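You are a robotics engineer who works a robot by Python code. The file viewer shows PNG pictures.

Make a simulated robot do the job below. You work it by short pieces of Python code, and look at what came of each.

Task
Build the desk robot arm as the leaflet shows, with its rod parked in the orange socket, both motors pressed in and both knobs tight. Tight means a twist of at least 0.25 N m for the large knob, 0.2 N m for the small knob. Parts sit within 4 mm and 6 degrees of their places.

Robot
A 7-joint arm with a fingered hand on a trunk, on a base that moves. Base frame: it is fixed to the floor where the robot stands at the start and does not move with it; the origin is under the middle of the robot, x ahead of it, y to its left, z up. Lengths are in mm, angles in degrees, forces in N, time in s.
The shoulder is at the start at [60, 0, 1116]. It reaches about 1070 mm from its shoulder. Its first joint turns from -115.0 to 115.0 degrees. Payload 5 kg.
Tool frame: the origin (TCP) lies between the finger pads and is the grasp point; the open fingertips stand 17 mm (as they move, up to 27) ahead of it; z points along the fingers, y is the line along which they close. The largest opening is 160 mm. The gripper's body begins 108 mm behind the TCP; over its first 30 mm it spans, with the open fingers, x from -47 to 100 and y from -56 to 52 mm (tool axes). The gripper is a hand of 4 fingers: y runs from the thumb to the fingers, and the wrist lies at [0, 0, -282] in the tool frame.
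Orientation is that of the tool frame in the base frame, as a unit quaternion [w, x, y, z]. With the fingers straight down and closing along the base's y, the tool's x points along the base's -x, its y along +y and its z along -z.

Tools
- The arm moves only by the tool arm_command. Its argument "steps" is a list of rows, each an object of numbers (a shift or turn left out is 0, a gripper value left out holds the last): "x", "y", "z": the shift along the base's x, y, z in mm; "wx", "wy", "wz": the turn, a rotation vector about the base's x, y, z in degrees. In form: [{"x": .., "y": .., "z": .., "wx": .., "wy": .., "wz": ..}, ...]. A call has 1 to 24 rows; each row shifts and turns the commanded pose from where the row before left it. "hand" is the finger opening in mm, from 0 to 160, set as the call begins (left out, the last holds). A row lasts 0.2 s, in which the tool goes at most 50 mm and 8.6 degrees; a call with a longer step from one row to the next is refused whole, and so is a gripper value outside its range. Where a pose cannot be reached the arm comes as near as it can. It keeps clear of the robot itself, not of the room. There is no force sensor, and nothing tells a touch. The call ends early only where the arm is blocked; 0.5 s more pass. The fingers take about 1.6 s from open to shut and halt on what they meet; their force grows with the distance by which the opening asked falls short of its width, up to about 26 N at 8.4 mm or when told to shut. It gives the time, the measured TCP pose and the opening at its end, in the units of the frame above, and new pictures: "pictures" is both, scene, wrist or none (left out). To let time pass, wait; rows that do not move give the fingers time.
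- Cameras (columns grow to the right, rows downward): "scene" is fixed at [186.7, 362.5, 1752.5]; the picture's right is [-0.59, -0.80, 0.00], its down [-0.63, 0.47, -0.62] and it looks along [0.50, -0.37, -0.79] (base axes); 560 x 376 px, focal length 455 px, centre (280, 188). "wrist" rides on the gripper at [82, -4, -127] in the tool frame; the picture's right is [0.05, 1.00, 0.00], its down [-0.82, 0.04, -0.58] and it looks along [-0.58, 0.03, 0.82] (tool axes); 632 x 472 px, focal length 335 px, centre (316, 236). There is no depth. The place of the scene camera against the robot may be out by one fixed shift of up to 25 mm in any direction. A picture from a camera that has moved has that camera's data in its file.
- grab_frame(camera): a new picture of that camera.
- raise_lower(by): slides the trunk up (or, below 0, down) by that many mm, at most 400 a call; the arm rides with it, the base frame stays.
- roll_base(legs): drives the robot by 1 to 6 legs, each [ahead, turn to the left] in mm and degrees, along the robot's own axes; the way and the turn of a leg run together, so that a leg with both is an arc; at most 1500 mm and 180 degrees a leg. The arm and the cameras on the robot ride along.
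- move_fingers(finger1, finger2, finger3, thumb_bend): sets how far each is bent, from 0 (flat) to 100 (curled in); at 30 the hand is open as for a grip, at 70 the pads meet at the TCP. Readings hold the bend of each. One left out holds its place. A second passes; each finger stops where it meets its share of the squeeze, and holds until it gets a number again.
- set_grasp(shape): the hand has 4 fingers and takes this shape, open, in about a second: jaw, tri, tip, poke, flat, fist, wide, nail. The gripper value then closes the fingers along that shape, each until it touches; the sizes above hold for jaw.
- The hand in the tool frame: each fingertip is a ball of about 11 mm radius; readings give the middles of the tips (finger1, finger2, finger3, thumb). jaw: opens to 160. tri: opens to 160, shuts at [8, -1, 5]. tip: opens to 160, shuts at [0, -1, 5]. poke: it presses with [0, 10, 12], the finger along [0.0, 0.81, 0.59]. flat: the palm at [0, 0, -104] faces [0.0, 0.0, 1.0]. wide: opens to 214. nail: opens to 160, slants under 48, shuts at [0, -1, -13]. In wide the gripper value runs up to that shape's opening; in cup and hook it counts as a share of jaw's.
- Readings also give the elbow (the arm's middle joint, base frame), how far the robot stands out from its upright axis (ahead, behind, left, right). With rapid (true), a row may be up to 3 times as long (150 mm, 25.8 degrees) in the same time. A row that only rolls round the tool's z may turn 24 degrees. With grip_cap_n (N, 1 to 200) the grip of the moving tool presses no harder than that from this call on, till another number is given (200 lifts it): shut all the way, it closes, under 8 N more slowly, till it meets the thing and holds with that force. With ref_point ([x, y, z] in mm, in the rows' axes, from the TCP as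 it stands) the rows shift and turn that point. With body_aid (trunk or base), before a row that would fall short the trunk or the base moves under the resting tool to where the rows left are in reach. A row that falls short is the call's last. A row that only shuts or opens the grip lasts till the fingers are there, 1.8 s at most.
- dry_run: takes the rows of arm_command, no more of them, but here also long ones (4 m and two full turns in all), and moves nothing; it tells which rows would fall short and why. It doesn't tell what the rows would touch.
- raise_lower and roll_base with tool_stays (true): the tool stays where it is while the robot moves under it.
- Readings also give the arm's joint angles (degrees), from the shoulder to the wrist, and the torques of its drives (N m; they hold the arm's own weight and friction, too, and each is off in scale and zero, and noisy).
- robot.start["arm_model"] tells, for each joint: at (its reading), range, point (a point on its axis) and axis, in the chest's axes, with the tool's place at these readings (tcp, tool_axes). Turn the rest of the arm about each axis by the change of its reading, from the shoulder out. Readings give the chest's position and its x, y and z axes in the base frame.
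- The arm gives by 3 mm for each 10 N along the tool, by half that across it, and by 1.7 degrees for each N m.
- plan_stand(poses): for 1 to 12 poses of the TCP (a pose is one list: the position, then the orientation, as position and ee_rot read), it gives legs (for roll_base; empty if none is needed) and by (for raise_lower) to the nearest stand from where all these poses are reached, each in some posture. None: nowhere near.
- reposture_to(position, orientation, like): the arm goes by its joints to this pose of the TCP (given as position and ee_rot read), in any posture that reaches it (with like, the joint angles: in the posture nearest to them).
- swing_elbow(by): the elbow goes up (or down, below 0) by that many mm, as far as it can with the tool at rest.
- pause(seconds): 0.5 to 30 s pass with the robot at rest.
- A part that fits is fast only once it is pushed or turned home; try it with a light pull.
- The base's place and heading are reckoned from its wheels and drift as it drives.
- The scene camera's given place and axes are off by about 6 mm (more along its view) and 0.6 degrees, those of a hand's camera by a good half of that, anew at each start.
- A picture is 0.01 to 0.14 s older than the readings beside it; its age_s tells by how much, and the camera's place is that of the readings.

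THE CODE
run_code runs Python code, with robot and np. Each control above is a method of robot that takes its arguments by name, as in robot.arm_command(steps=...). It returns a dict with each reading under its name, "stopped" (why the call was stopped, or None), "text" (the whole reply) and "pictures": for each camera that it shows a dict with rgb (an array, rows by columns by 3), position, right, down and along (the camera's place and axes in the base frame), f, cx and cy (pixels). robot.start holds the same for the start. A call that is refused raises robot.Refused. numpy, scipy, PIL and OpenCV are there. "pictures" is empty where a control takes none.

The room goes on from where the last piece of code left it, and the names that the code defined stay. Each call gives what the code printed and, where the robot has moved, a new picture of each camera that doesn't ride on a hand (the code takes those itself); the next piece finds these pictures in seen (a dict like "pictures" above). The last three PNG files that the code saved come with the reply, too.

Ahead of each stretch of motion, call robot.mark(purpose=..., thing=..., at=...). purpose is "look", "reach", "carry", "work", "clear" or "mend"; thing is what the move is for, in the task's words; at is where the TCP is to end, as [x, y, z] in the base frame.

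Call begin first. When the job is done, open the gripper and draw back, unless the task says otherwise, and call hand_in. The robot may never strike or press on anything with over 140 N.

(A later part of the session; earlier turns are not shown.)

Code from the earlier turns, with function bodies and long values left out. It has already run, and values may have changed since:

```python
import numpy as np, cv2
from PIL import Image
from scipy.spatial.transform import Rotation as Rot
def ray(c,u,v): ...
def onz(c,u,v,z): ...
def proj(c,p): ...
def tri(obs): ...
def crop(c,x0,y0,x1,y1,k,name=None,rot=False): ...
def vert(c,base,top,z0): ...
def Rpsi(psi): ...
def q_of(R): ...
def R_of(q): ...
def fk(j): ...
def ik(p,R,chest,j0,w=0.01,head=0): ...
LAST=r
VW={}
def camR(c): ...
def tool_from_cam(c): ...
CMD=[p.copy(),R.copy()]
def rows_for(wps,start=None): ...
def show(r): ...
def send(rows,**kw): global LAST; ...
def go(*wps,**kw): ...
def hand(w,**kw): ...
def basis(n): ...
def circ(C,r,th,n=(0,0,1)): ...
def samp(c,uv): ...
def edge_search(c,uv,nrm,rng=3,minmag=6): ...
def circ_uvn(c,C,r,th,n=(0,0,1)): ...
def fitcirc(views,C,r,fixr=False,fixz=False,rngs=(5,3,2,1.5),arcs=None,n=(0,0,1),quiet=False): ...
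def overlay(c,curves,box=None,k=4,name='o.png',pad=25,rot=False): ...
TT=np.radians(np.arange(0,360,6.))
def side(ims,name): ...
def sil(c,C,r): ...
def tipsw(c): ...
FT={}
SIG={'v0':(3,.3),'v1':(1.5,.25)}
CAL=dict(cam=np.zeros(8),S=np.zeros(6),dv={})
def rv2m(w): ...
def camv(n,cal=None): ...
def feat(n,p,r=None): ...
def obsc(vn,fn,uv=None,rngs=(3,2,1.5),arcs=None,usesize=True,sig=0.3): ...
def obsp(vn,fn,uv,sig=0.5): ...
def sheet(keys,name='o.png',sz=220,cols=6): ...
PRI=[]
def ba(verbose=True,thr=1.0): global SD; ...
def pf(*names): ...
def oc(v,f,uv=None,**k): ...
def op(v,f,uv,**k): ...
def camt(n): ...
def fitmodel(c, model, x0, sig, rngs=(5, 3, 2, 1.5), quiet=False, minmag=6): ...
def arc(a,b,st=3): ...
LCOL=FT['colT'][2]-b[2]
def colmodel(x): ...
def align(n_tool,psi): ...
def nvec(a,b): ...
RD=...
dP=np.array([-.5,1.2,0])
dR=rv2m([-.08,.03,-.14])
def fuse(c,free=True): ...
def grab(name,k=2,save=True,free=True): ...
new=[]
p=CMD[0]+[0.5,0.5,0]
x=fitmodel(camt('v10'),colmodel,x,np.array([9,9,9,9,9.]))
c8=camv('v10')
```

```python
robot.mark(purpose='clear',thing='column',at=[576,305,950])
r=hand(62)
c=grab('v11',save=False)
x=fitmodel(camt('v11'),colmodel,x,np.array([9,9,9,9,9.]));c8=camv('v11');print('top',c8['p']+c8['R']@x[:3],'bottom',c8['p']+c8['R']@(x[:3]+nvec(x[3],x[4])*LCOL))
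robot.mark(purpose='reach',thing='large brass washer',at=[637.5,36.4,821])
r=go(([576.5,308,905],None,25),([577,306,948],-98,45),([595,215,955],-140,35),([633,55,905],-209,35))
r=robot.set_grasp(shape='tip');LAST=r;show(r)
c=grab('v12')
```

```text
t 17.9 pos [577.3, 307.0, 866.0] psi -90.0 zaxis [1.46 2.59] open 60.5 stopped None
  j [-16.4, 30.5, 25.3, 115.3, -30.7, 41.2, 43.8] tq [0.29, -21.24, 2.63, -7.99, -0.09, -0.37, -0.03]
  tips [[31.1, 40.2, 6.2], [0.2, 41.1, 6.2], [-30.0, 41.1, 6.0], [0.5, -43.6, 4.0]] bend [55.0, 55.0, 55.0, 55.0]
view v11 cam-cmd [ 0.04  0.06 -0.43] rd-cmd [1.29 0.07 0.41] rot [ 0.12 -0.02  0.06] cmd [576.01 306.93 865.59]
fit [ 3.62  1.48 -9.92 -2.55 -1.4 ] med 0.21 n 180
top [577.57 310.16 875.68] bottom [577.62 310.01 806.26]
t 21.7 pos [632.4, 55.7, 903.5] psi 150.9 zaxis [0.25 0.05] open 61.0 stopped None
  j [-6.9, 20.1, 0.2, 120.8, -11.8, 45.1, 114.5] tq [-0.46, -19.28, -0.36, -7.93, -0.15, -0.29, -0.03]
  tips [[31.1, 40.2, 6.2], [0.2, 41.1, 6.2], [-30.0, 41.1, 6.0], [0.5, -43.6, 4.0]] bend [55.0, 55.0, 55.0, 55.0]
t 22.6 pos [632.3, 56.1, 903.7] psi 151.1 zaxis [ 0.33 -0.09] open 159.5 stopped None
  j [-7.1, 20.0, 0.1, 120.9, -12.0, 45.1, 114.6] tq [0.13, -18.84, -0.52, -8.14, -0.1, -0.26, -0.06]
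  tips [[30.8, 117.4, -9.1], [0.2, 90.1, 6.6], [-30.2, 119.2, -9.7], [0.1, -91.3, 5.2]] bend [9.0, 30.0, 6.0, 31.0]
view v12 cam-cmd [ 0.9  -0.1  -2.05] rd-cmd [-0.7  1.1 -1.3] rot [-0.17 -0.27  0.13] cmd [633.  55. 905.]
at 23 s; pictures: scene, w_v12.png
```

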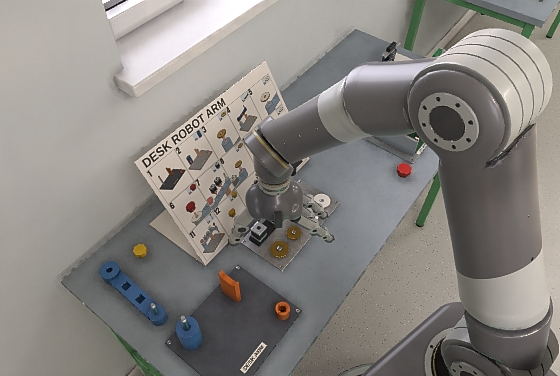

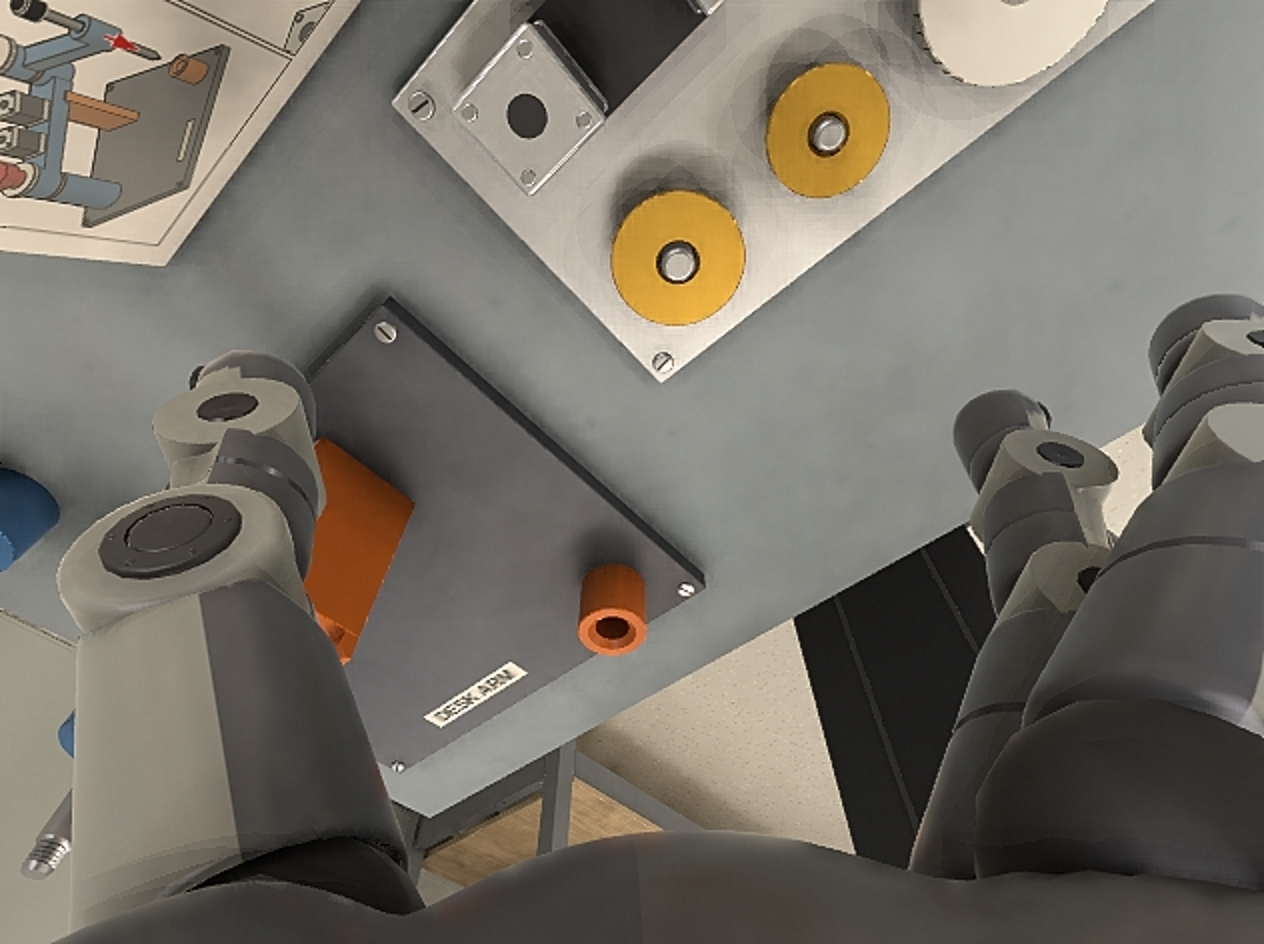

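```python
feat('t4',[712,90,802],4);feat('colP',[577.6,310.1,875.7],21.9)
new=[]
for f in ('bL','bS','sock'): oc('v12',f,rngs=(3,1.5,1))
for f,uv in [('m1',(528,116)),('t3',(663,362)),('t4',(422,106)),('p3',(385,332))]: oc('v12',f,np.array(uv)/2,usesize=False,rngs=(1.5,1))
op('v12','p2',(685.5/2,589.5/2),sig=.4);op('v12','p4',(398/2,767/2),sig=.4)
for f,uv in [('p1',(730,191)),('p4',(143,333))]: oc('v11',f,np.array(uv)/2,usesize=False,rngs=(1.5,1))
op('v11','p3',(798/2,708/2));op('v11','boltT',(662/2,613/2),sig=.4);oc('v11','colP');oc('v11','sock',(447/2,782/2),rngs=(1.5,1));op('v11','pinT',(1085.5/2,309.5/2),sig=.4)
PRI.append(lambda F:np.r_[(F['colP'][:2]-F['boltT'][:2])/.4,(F['colP'][3]-F['colT'][3])/.03,(F['t4'][2]-F['t3'][2])/.15])
sheet(new,cols=8,sz=180)
ba();pf('boltT','colP','p1','t3','sock','bL','bS','wL','wS','m1','m2');print(CAL['dv']['v12'],CAL['dv']['v11'])
```

```text
cost 72.0 nobs 100 cam [ 0.16 -1.84 -0.06 -0.27 -0.13  0.04 -0.04  0.  ] +- [0.52 0.56 2.39 0.08 0.07 0.12 0.09 1.  ]
S [14.3   4.56 -3.18 -0.    0.13 -0.68]
boltT [577.65 310.21 921.68   4.2 ] +- [ 0.47  0.44  2.47 20.  ]
colP [577.53 310.02 875.13  21.97] +- [0.48 0.55 2.54 0.12]
p1 [600.49 350.91 808.3    4.  ] +- [ 0.56  0.5   2.5  20.  ]
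t3 [601.81  58.14 801.72   4.  ] +- [ 0.31  0.34  2.5  20.  ]
sock [509.37 125.63 834.23  14.97] +- [0.36 0.4  2.5  0.13]
bL [637.57  36.79 814.23  22.07] +- [0.3  0.33 2.49 0.12]
bS [652.81 -18.03 814.17  18.08] +- [0.37 0.36 2.5  0.11]
wL [668.59 -74.41 816.31  25.98] +- [0.53 0.5  2.53 0.22]
wS [ 685.08 -133.99  816.27   21.96] +- [0.63 0.52 2.53 0.18]
m1 [697.39  53.3  846.93   4.8 ] +- [ 0.32  0.37  2.49 20.  ]
m2 [713.51  -4.43 846.78   4.8 ] +- [ 0.44  0.42  2.49 20.  ]
[ 0.04 -0.2   0.23 -0.09 -0.07 -0.02] [-0.35  0.19 -0.11 -0.13 -0.    0.04]
at 23 s; pictures: o.png
```

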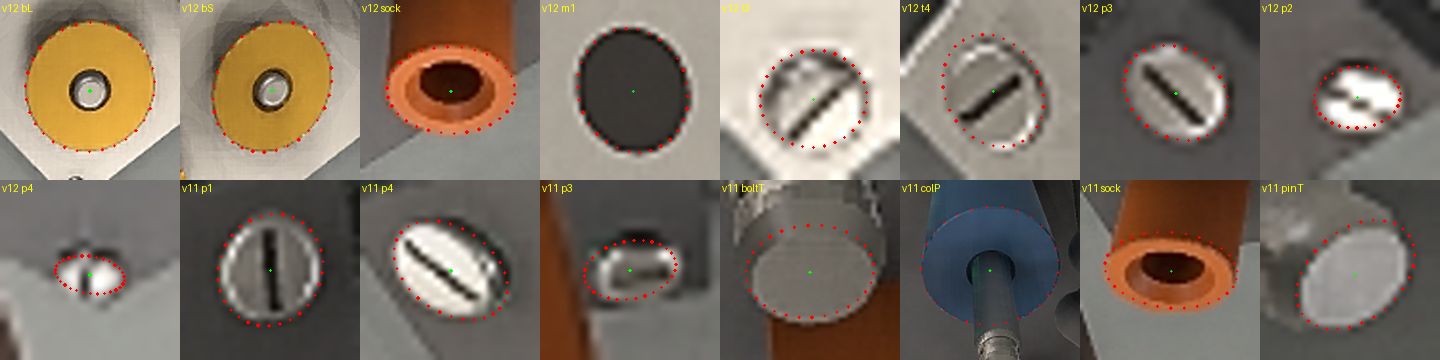

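```python
P=FT['bL'][:3].copy()
r=go(([P[0],P[1]+2,875],-207,12),([P[0],P[1],865],-206,5),([P[0],P[1],838],-206,7),hand=58)
c=grab('v13')
overlay(camt('v13'),[sil(camt('v13'),t,11) for t in c['tips']],box=[160,100,500,320],k=4,name='a.png')
```

```text
t 25.1 pos [636.6, 37.6, 838.5] psi 154.0 zaxis [-0.03 -0.11] open 57.8 stopped None
  j [-3.5, 28.3, 1.6, 121.1, -10.8, 35.5, 113.1] tq [-0.03, -20.81, -0.45, -6.66, -0.06, -0.31, 0.0]
  tips [[30.0, 125.1, -15.2], [0.6, 39.3, 5.3], [-30.5, 120.5, -11.2], [0.0, -41.1, 4.0]] bend [1.0, 56.0, 4.0, 55.0]
view v13 cam-cmd [-0.43  2.   -0.26] rd-cmd [-0.97  0.81  0.5 ] rot [-0.05  0.13  0.11] cmd [637.57  36.79 838.  ]
at 25 s; pictures: scene, w_v13.png, a.png
```

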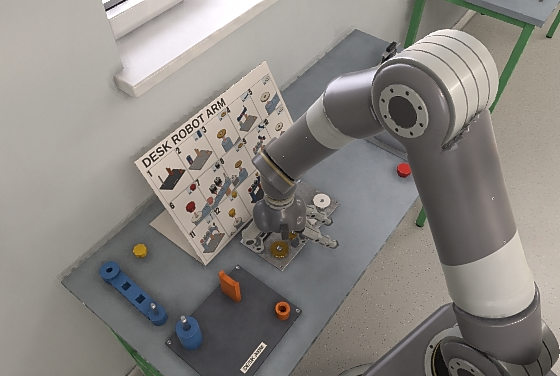

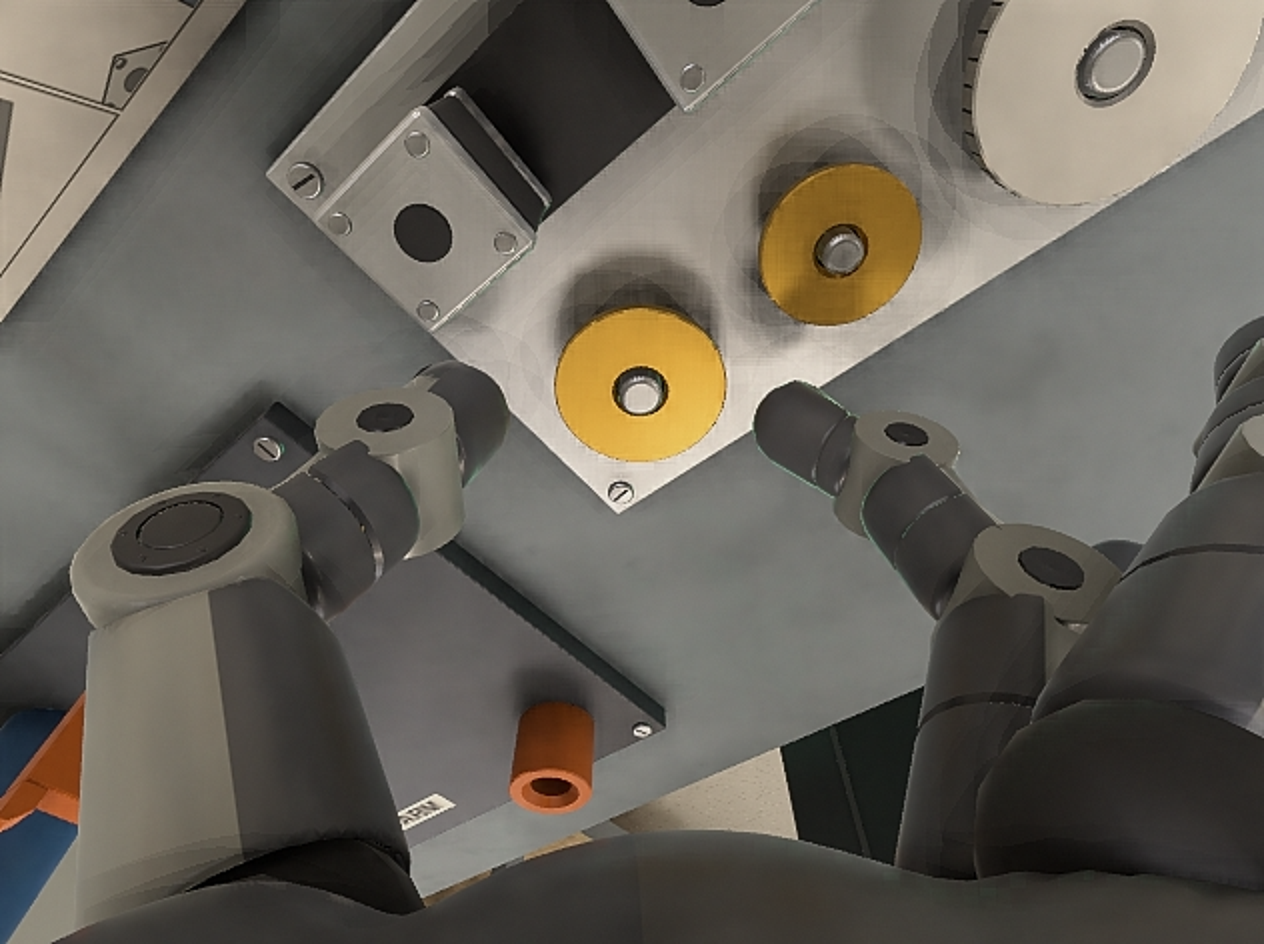

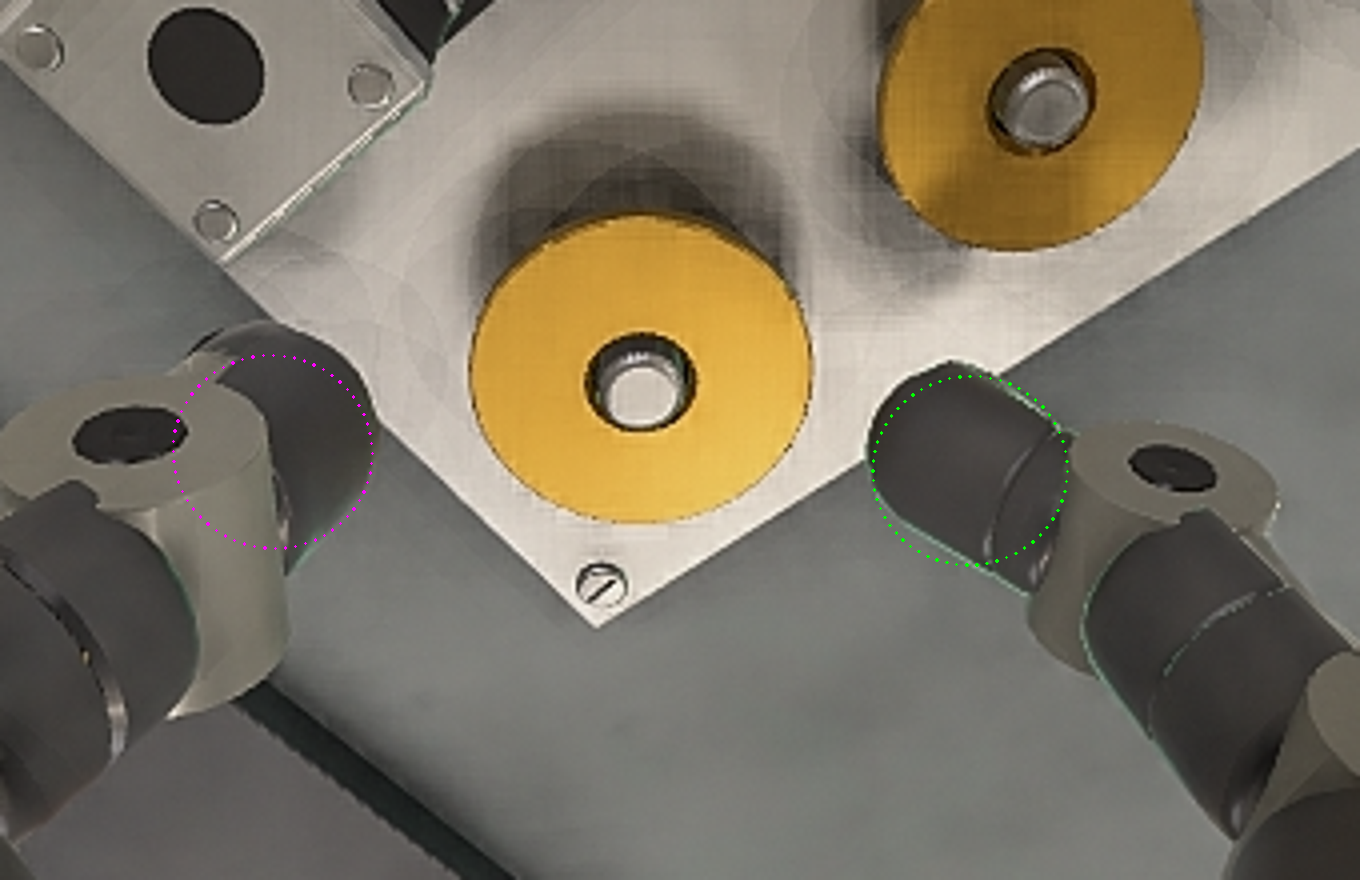

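```python
new=[]
for f in ('bL','bS'): oc('v13',f,rngs=(3,1.5,1),arcs=[(60,300)] if 0 else None)
for f in ('m1','t3','t4','p3'): oc('v13',f,usesize=False,rngs=(3,1.5,1))
oc('v13','sock',rngs=(2,1))
ba();pf('bL');print(camv('v13')['p']-CMD[0])
def discmodel(r,rh=None,a=(0,357)):
    def m(x):
        n=nvec(x[3],x[4]);return [circ(x[:3],r,arc(*a),n)]+([circ(x[:3],rh,arc(0,354,6),n)] if rh else [])
    return m
h=fitcirc([camv('v13')],FT['bL'][:3],7,fixz=True,rngs=(2,1.5))
P=FT['bL'][:3]-(camv('v13')['p']-CMD[0])*0.7
r=go(([P[0],P[1],826],-206,6),([P[0],P[1],820],-206,3))
c=grab('v14',save=False)
side([crop(VW['v13'],190,160,450,260,3),crop(c,190,160,450,260,3)],'a.png')
def shift(a,b,box):
    g=lambda c:cv2.cvtColor(c['rgb'],cv2.COLOR_RGB2GRAY).astype(np.float32)
    x0,y0,x1,y1=box;T=g(a)[y0:y1,x0:x1];I=g(b)[y0-8:y1+8,x0-8:x1+8]
    T=cv2.resize(T,None,fx=4,fy=4,interpolation=cv2.INTER_CUBIC);I=cv2.resize(I,None,fx=4,fy=4,interpolation=cv2.INTER_CUBIC)
    m=cv2.matchTemplate(I,T,cv2.TM_CCOEFF_NORMED);_,mx,_,l=cv2.minMaxLoc(m);return np.array(l)/4-8,round(mx,2)
print(shift(VW['v13'],c,(175,200,212,218)),shift(VW['v13'],c,(438,208,468,226)))
x=fitmodel(camt('v14'),discmodel(22),[0,0,6,0,0],np.array([5,5,5,.3,.3]))
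overlay(camt('v14'),discmodel(22)(x),box=[180,150,470,290],k=4)
```

```text
cost 78.0 nobs 107 cam [ 0.27 -2.11 -0.14 -0.29 -0.11  0.03 -0.03  0.  ] +- [0.46 0.5  2.39 0.07 0.07 0.12 0.09 1.  ]
S [14.18  4.66 -2.68 -0.    0.14 -0.68]
bL [637.49  36.66 814.15  22.06] +- [0.27 0.29 2.48 0.1 ]
[-0.04  1.07 -0.06]
circle [637.37  36.75 814.15   7.16] med res 0.07 n 77
t 26.6 pos [637.6, 36.1, 823.7] psi 154.0 zaxis [-0.03 -0.11] open 58.6 stopped None
  j [-3.6, 30.2, 1.3, 121.0, -10.1, 33.3, 113.6] tq [0.67, -16.95, -0.33, -4.98, -0.14, -0.44, -0.05]
  tips [[30.0, 125.1, -15.2], [0.1, 39.6, 6.1], [-30.2, 120.5, -11.7], [0.0, -41.1, 4.0]] bend [1.0, 56.0, 5.0, 55.0]
view v14 cam-cmd [0.34 0.45 3.37] rd-cmd [0.08 0.19 3.7 ] rot [-0.08  0.01 -0.01] cmd [637.52  35.91 820.  ]
(array([1.5, 0. ]), 0.99) (array([2.75, 0.5 ]), 0.97)
fit [-0.09 -0.21  9.38  0.1  -0.08] med 0.13 n 124
at 27 s; pictures: scene, a.png, o.png
```

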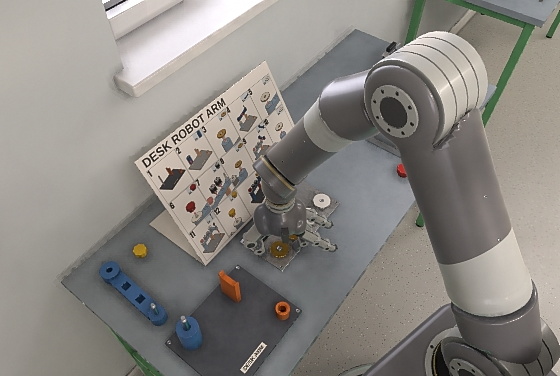

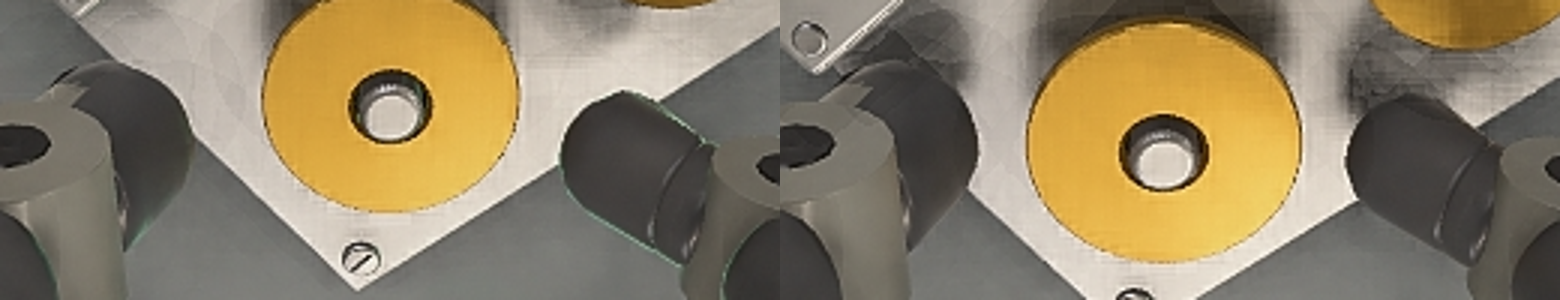

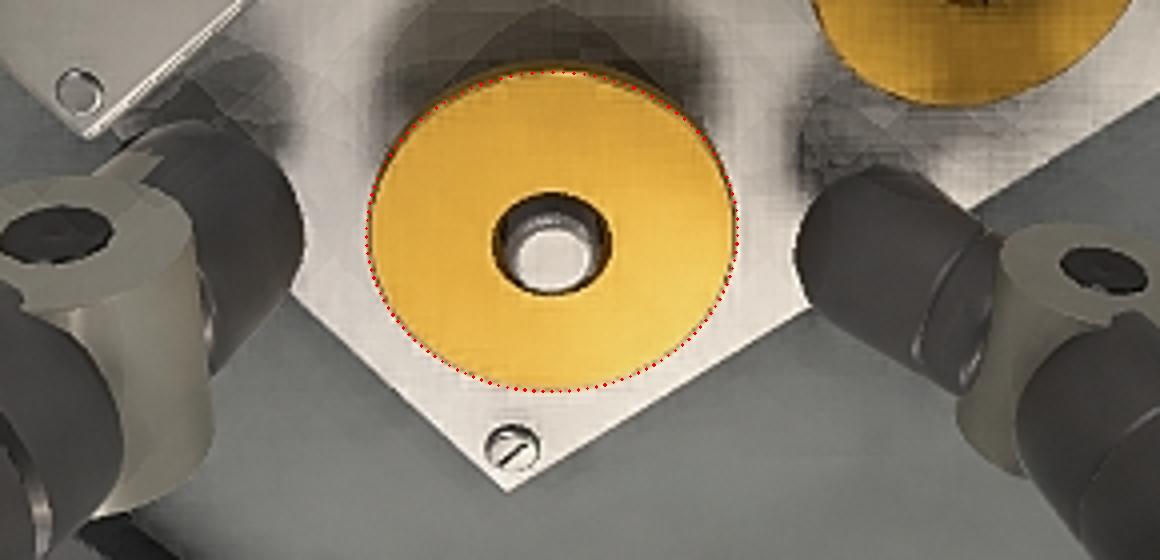

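```python
r=go((CMD[0]+[0,0,3.2],None,4))
r=hand(30,grip_cap_n=10)
c=grab('v15',save=False,free=False)
x=fitmodel(camt('v15'),discmodel(22),[0,0,9.4,0,0],np.array([5,5,5,5,5]))
overlay(camt('v15'),discmodel(22)(x),box=[180,150,470,290],k=4,name='a.png')
```

```text
t 27.1 pos [637.7, 36.1, 823.9] psi 154.0 zaxis [-0.03 -0.11] open 58.4 stopped None
  j [-3.7, 30.1, 1.3, 121.0, -10.1, 33.5, 113.5] tq [-0.32, -20.22, -0.62, -5.88, -0.18, -0.22, -0.07]
  tips [[30.0, 125.1, -15.2], [0.1, 39.6, 6.1], [-30.2, 122.8, -12.5], [0.0, -41.1, 4.0]] bend [1.0, 56.0, 2.0, 55.0]
t 27.8 pos [637.8, 36.1, 823.9] psi 154.1 zaxis [ 0.11 -0.03] open 41.9 stopped None
  j [-3.4, 30.1, 1.5, 121.1, -9.9, 33.2, 113.3] tq [0.96, -19.67, -0.56, -5.29, -0.2, -0.06, -0.06]
  tips [[30.0, 123.0, -14.7], [0.0, 30.0, 5.8], [-30.1, 120.5, -11.2], [-0.2, -32.5, 4.4]] bend [3.0, 60.0, 4.0, 60.0]
view v15 cam-cmd [-0.29  0.22  0.5 ] rd-cmd [0.28 0.19 0.7 ] rot [ 0.08 -0.03  0.06] cmd [637.52  35.91 823.2 ]
fit [-1.56 -0.05 12.18 -1.64 -0.26] med 0.35 n 116
at 28 s; pictures: scene, a.png
```

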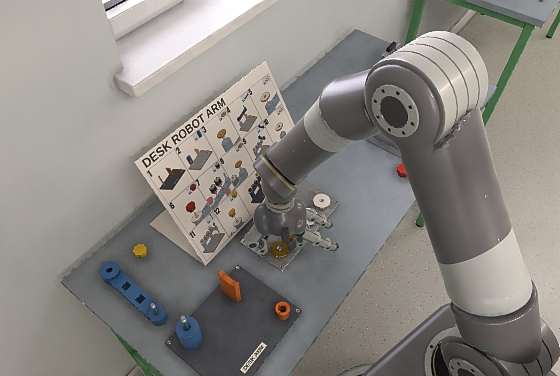

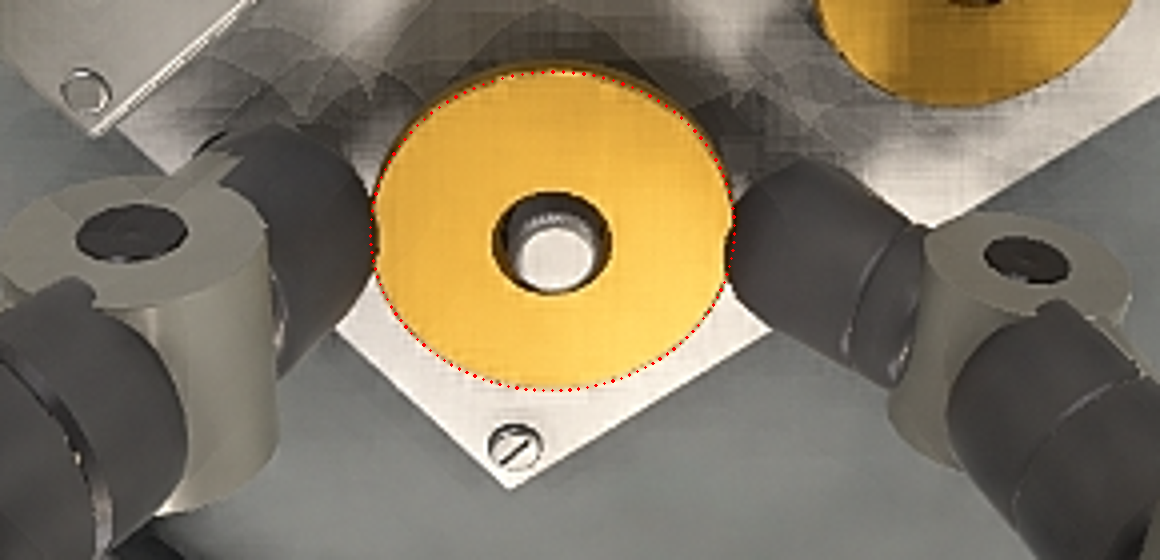

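```python
def discmodel(r,rh=None,arcs=((-65,65),(115,245))):
    def m(x):
        n=nvec(x[3],x[4]);return [circ(x[:3],r,arc(*a),n) for a in arcs]+([circ(x[:3],rh,arc(0,354,6),n)] if rh else [])
    return m
for v in ('v14','v15'): x=fitmodel(camt(v),discmodel(22.05,7.15),[0,0,9.4,0,0],np.array([5,5,5,5,5]),rngs=(2,1.5,1))
robot.mark(purpose='carry',thing='large brass washer',at=[577.6,310.2,888])
r=go((CMD[0]+[0,0,10],None,4),(CMD[0]+[0,0,26],None,8))
c=grab('v16',save=False)
x=fitmodel(camt('v16'),discmodel(22.05,7.15),x,np.array([5,5,5,5,5]),rngs=(4,2,1.5,1))
overlay(camt('v16'),discmodel(22.05,7.15)(x),box=[180,120,470,290],k=4,name='a.png')
```

```text
fit [ 0.02 -0.23  9.11  0.61 -0.05] med 0.11 n 130
fit [-0.29 -0.23  9.87  0.7   0.28] med 0.14 n 135
t 29.3 pos [638.4, 35.5, 848.7] psi 154.1 zaxis [ 0.09 -0.14] open 31.4 stopped None
  j [-3.6, 26.9, 1.2, 121.2, -10.7, 37.0, 112.0] tq [0.5, -20.08, -0.23, -7.25, -0.09, -0.1, -0.07]
  tips [[30.2, 94.4, 3.6], [0.7, 17.4, 2.9], [-29.5, 103.1, 2.3], [-0.1, -25.1, 1.8]] bend [27.0, 68.0, 18.0, 62.0]
view v16 cam-cmd [-0.17 -0.12 -1.36] rd-cmd [ 0.88 -0.41 -0.5 ] rot [-0.08  0.07 -0.02] cmd [637.52  35.91 849.2 ]
fit [0.9  0.86 8.9  7.34 1.72] med 0.34 n 56
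at 30 s; pictures: scene, a.png
```

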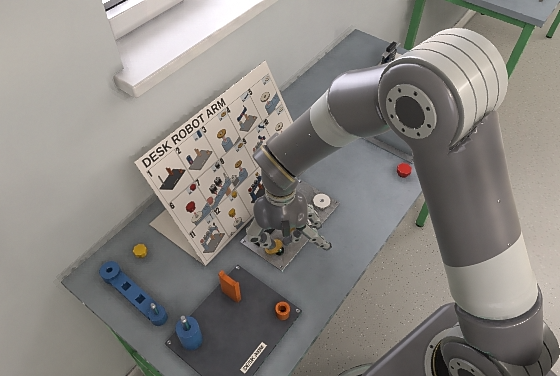

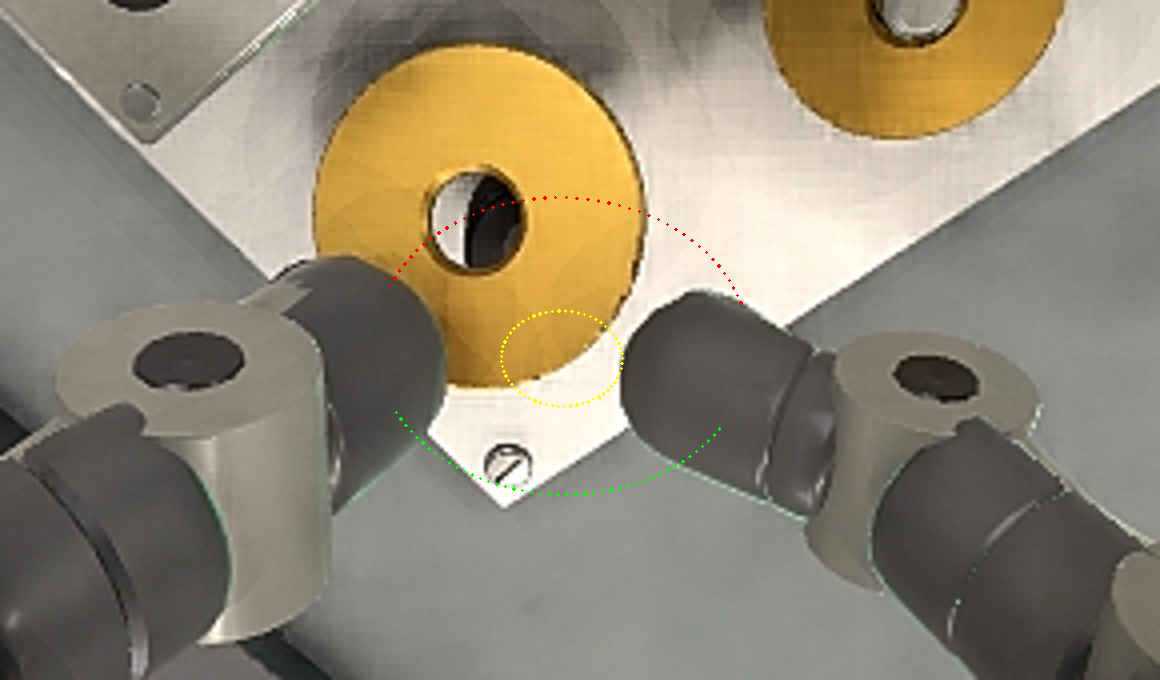

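```python
c=grab('v17')
s=robot.grab_frame(camera='scene')['pictures']['scene'];crop(s,240,190,340,280,8,'a.png')
```

```text
view v17 cam-cmd [-0.11 -0.04 -1.34] rd-cmd [ 0.88 -0.41 -0.5 ] rot [-0.08  0.08 -0.01] cmd [637.52  35.91 849.2 ]
at 30 s; pictures: w_v17.png, a.png
```

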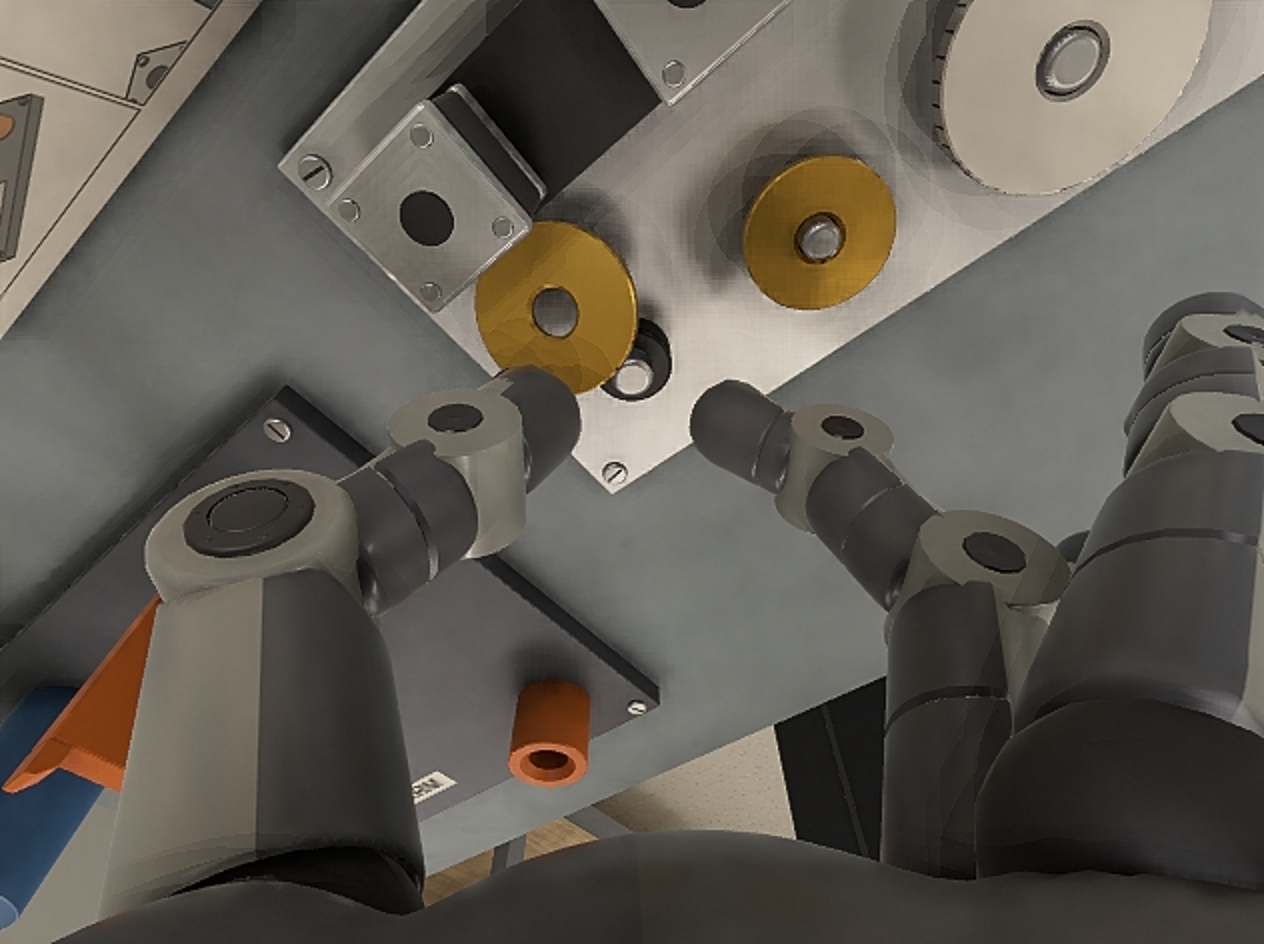

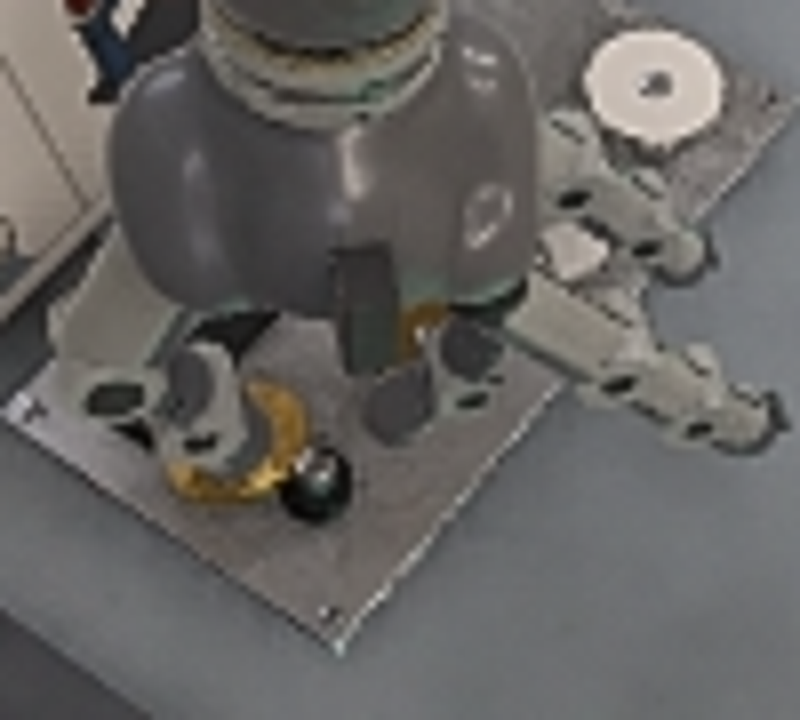

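```python
new=[]
oc('v17','bS',rngs=(3,1.5,1))
for f in ('m1','t3','t4','p3'): oc('v17',f,usesize=False,rngs=(3,1.5,1))
oc('v17','sock',rngs=(2,1));ba(False)
c=camv('v17')
C0=onz(c,555/2,311/2,809)
def wm(x):
    n=nvec(x[3],x[4]);return [circ(x[:3],22.05,arc(-30,60),n)[::1],circ(x[:3],22.05,arc(-170,-35),n),circ(x[:3],7.15,arc(0,354,6),n)]
best=None
for tx,ty in [(15,5),(-15,-5),(0,0),(10,15)]:
    xw=fitmodel(c,wm,np.r_[C0,tx,ty],np.array([9,9,9,30,30]),rngs=(4,3,2,1.5,1))
xw=fitmodel(c,wm,np.r_[C0,15,5],np.array([9,9,9,30,30]),rngs=(4,3,2,1.5,1))
overlay(c,wm(xw)+[circ(xw[:3],22.05,TT,nvec(*xw[3:]))],k=8)
print('tray corner',tri([(camv('v13'),619/2,513/2),(camv('v12'),662/2,381/2),(camv('v7'),270+105/8,260+72/8),(camv('v4'),811/2,621/2)]))
# joint caps of fingers 1,2,3 in jaw views -> x offset, y, z
caps={'v1':[(1136,311),(1058,451),None],'v2':[(1065,305),(997,447),(941,560)],'v3':[(1005,298),(950,440),(906,549)],'v4':[(969,294),(920,436),(878,547)],'v7':[(888,287),None,(819,540)]}
for v,cs in caps.items():
    ct=camt(v);obs=[]
    for i,uv in enumerate(cs):
        if uv: o=dict(ct);o['position']=ct['position']-np.array([30-30*i,0,0]);obs.append((o,uv[0]/2,uv[1]/2))
    print(v,tri(obs)[0],VW[v]['tips'][[0,2]].mean(0))
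```

```text
fit [658.12  49.78 807.23  24.01   8.65] med 0.24 n 87
fit [657.16  50.42 802.02  -4.2   -9.05] med 0.25 n 79
fit [657.15  50.42 802.01  -4.04  -8.91] med 0.25 n 80
fit [658.12  49.78 807.23  24.01   8.67] med 0.24 n 87
fit [658.12  49.78 807.23  24.01   8.65] med 0.24 n 87
tray corner (array([593.88,  62.09, 800.89]), [array([-0.2, -0.2]), array([-0.3,  0.6]), array([0.1, 0.2]), array([-0.3, -0.4])])
v1 [ 11.83  84.66 -15.23] [-0.2 89.9  6.7]
v2 [ 13.38  69.63 -17.47] [-0.45 64.    7.15]
v3 [ 11.8   63.05 -12.18] [ 0.  49.9  6.4]
v4 [ 12.32  56.42 -12.29] [-0.15 41.55  7.45]
v7 [ 12.02  42.8  -10.15] [-0.15 24.2   4.9 ]
at 30 s; pictures: o.png
```

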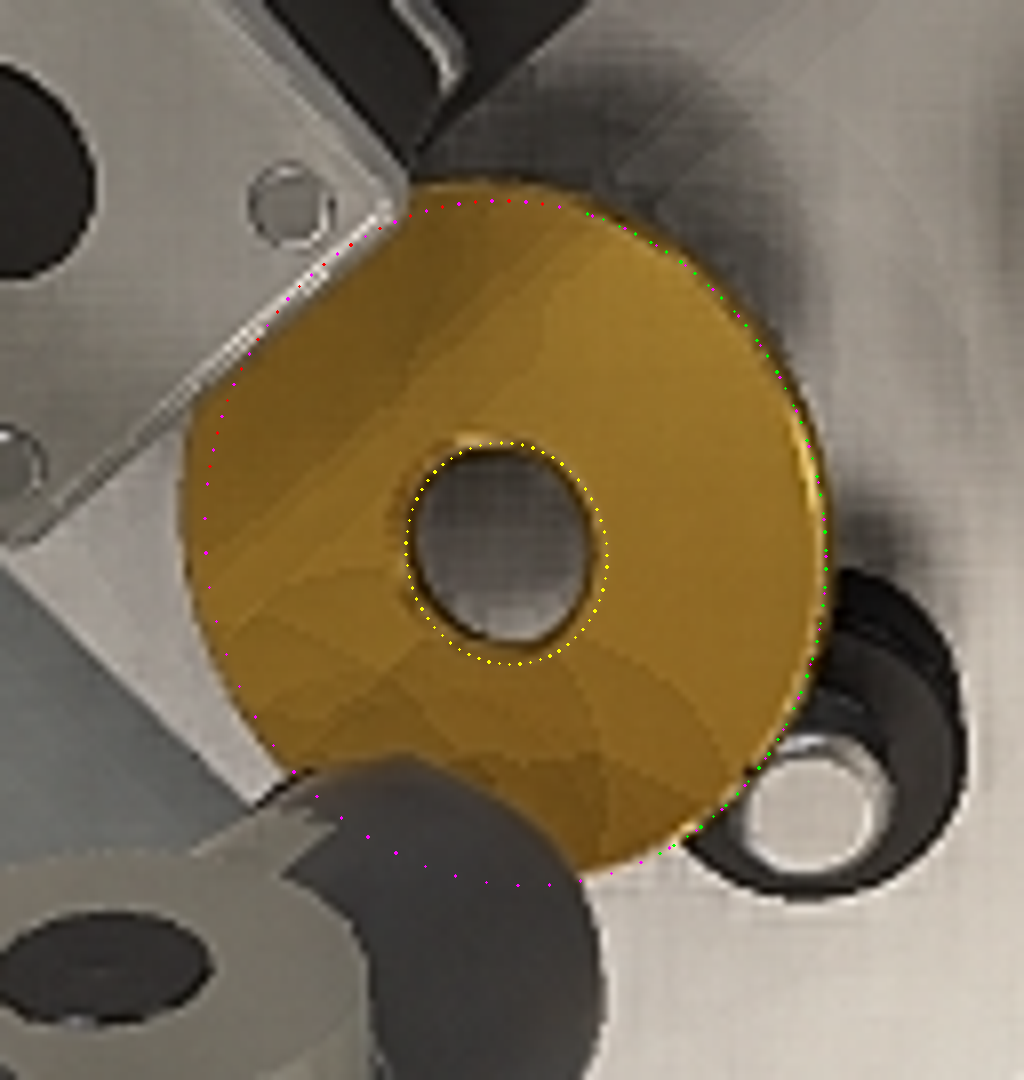

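```python
def wm(x):
    n=nvec(x[3],x[4]);return [circ(x[:3],22.05,arc(42,100,2),n),circ(x[:3],22.05,arc(-185,-18),n)]
for z,tx,ty in [(812,15,5),(815,25,10),(809,10,5)]:
    C0=onz(c,555/2,311.5/2,z)
    xw=fitmodel(c,wm,np.r_[C0,tx,ty],np.array([9,9,9,30,30]),rngs=(3,2,1.5,1))
n=nvec(*xw[3:])
overlay(c,wm(xw)+[circ(xw[:3],7.15,TT,n),circ(xw[:3]-3*n,22.05,TT,n),circ([637.5,36.7,811],10,TT),circ([637.5,36.7,818],4.5,TT)],k=8)
P=circ(xw[:3],22.05,TT,n);print(P[np.argmin(P[:,2])],P[np.argmax(P[:,2])])
```

```text
fit [659.61  49.46 810.27  16.52   7.35] med 0.15 n 83
fit [659.68  49.42 810.44  16.64   7.53] med 0.16 n 84
fit [659.59  49.47 810.24  16.51   7.32] med 0.15 n 83
[678.92  57.64 803.46] [640.27  41.3  817.02]
at 30 s; pictures: o.png
```

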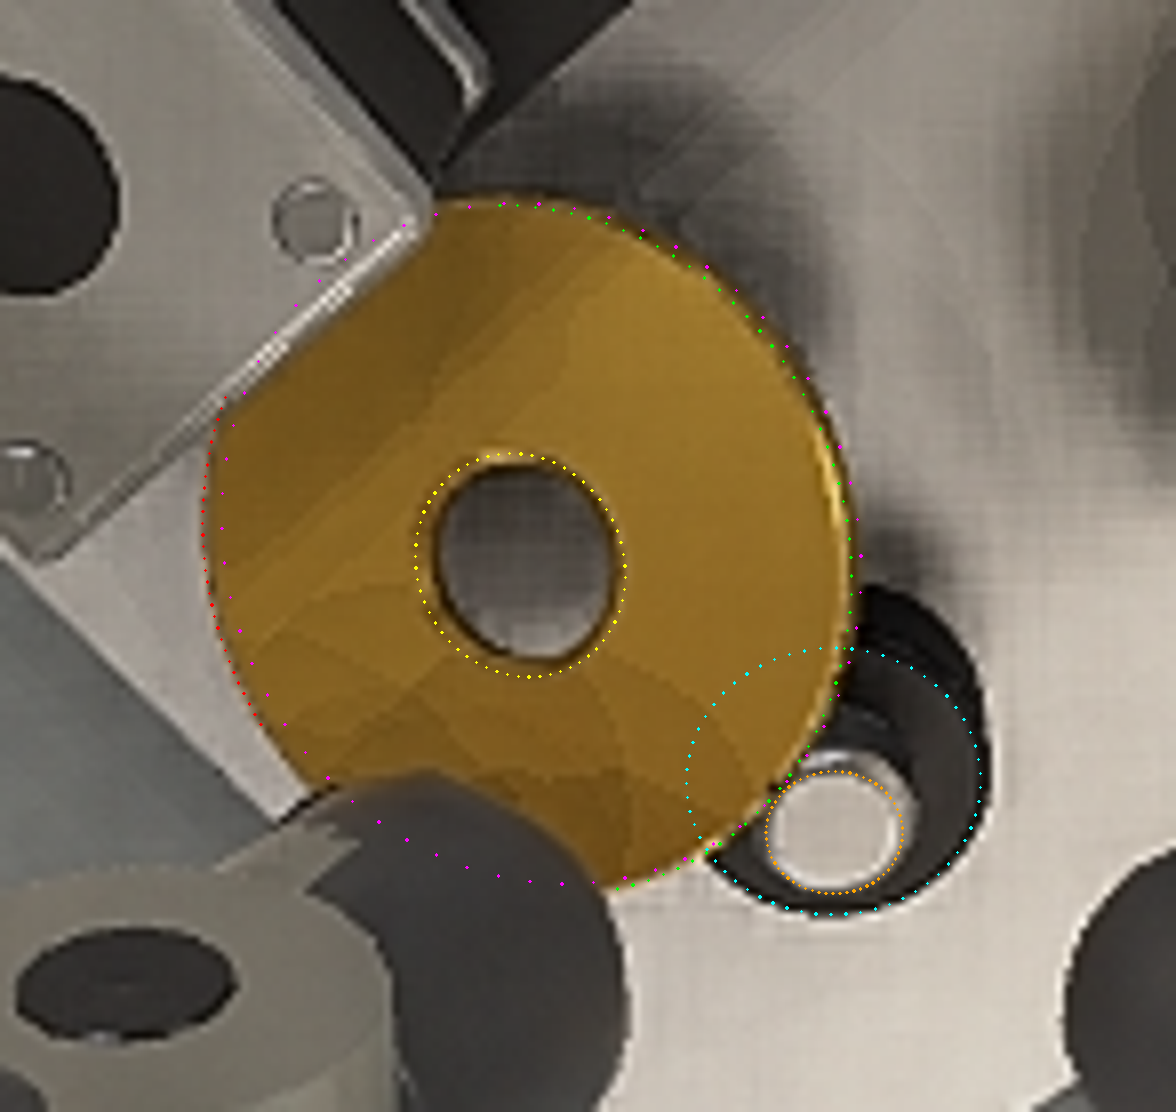

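```python
robot.mark(purpose='mend',thing='large brass washer',at=[659,49,812])
r=go(([645,42,872],-198,25),([658,49,876],-183,15))
r=robot.set_grasp(shape='nail');LAST=r;show(r)
r=hand(52)
c=grab('v18')
overlay(camt('v18'),[sil(camt('v18'),t,11) for t in c['tips']],box=[140,130,520,340],k=4,name='a.png')
```

```text
t 30.9 pos [658.4, 49.3, 874.7] psi 177.0 zaxis [ 0.23 -0.12] open 29.8 stopped None
  j [-0.8, 26.0, 6.2, 117.0, -15.9, 43.0, 92.0] tq [0.61, -20.64, 0.07, -7.76, -0.04, -0.32, 0.01]
  tips [[30.6, 125.3, -15.8], [0.4, 25.6, 7.3], [-29.8, 123.5, -12.9], [-0.3, -28.4, 3.9]] bend [2.0, 62.0, 2.0, 62.0]
t 31.8 pos [658.1, 49.2, 874.6] psi 176.7 zaxis [ 0.23 -0.12] open 158.7 stopped None
  j [-0.8, 26.0, 6.2, 117.1, -15.8, 42.9, 92.1] tq [0.4, -20.75, 0.2, -7.8, -0.09, -0.24, -0.03]
  tips [[30.6, 125.3, -15.8], [0.1, 88.5, 7.0], [-29.7, 121.6, -13.0], [-0.4, -89.7, 6.0]] bend [2.0, 31.0, 2.0, 32.0]
t 34.5 pos [658.1, 49.2, 874.6] psi 176.7 zaxis [ 0.23 -0.12] open 52.4 stopped None
  j [-0.8, 26.0, 6.2, 117.1, -15.8, 42.9, 92.1] tq [0.21, -20.71, 0.2, -7.98, -0.13, -0.22, -0.08]
  tips [[30.3, 122.6, -13.7], [0.1, 37.4, -9.0], [-31.3, 121.6, -12.5], [-0.3, -39.5, -10.4]] bend [2.0, 60.0, 3.0, 43.0]
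view v18 cam-cmd [ 0.48 -0.03 -2.44] rd-cmd [ 0.1  0.2 -1.4] rot [-0.19 -0.17 -0.29] cmd [658.  49. 876.]
at 35 s; pictures: scene, w_v18.png, a.png
```

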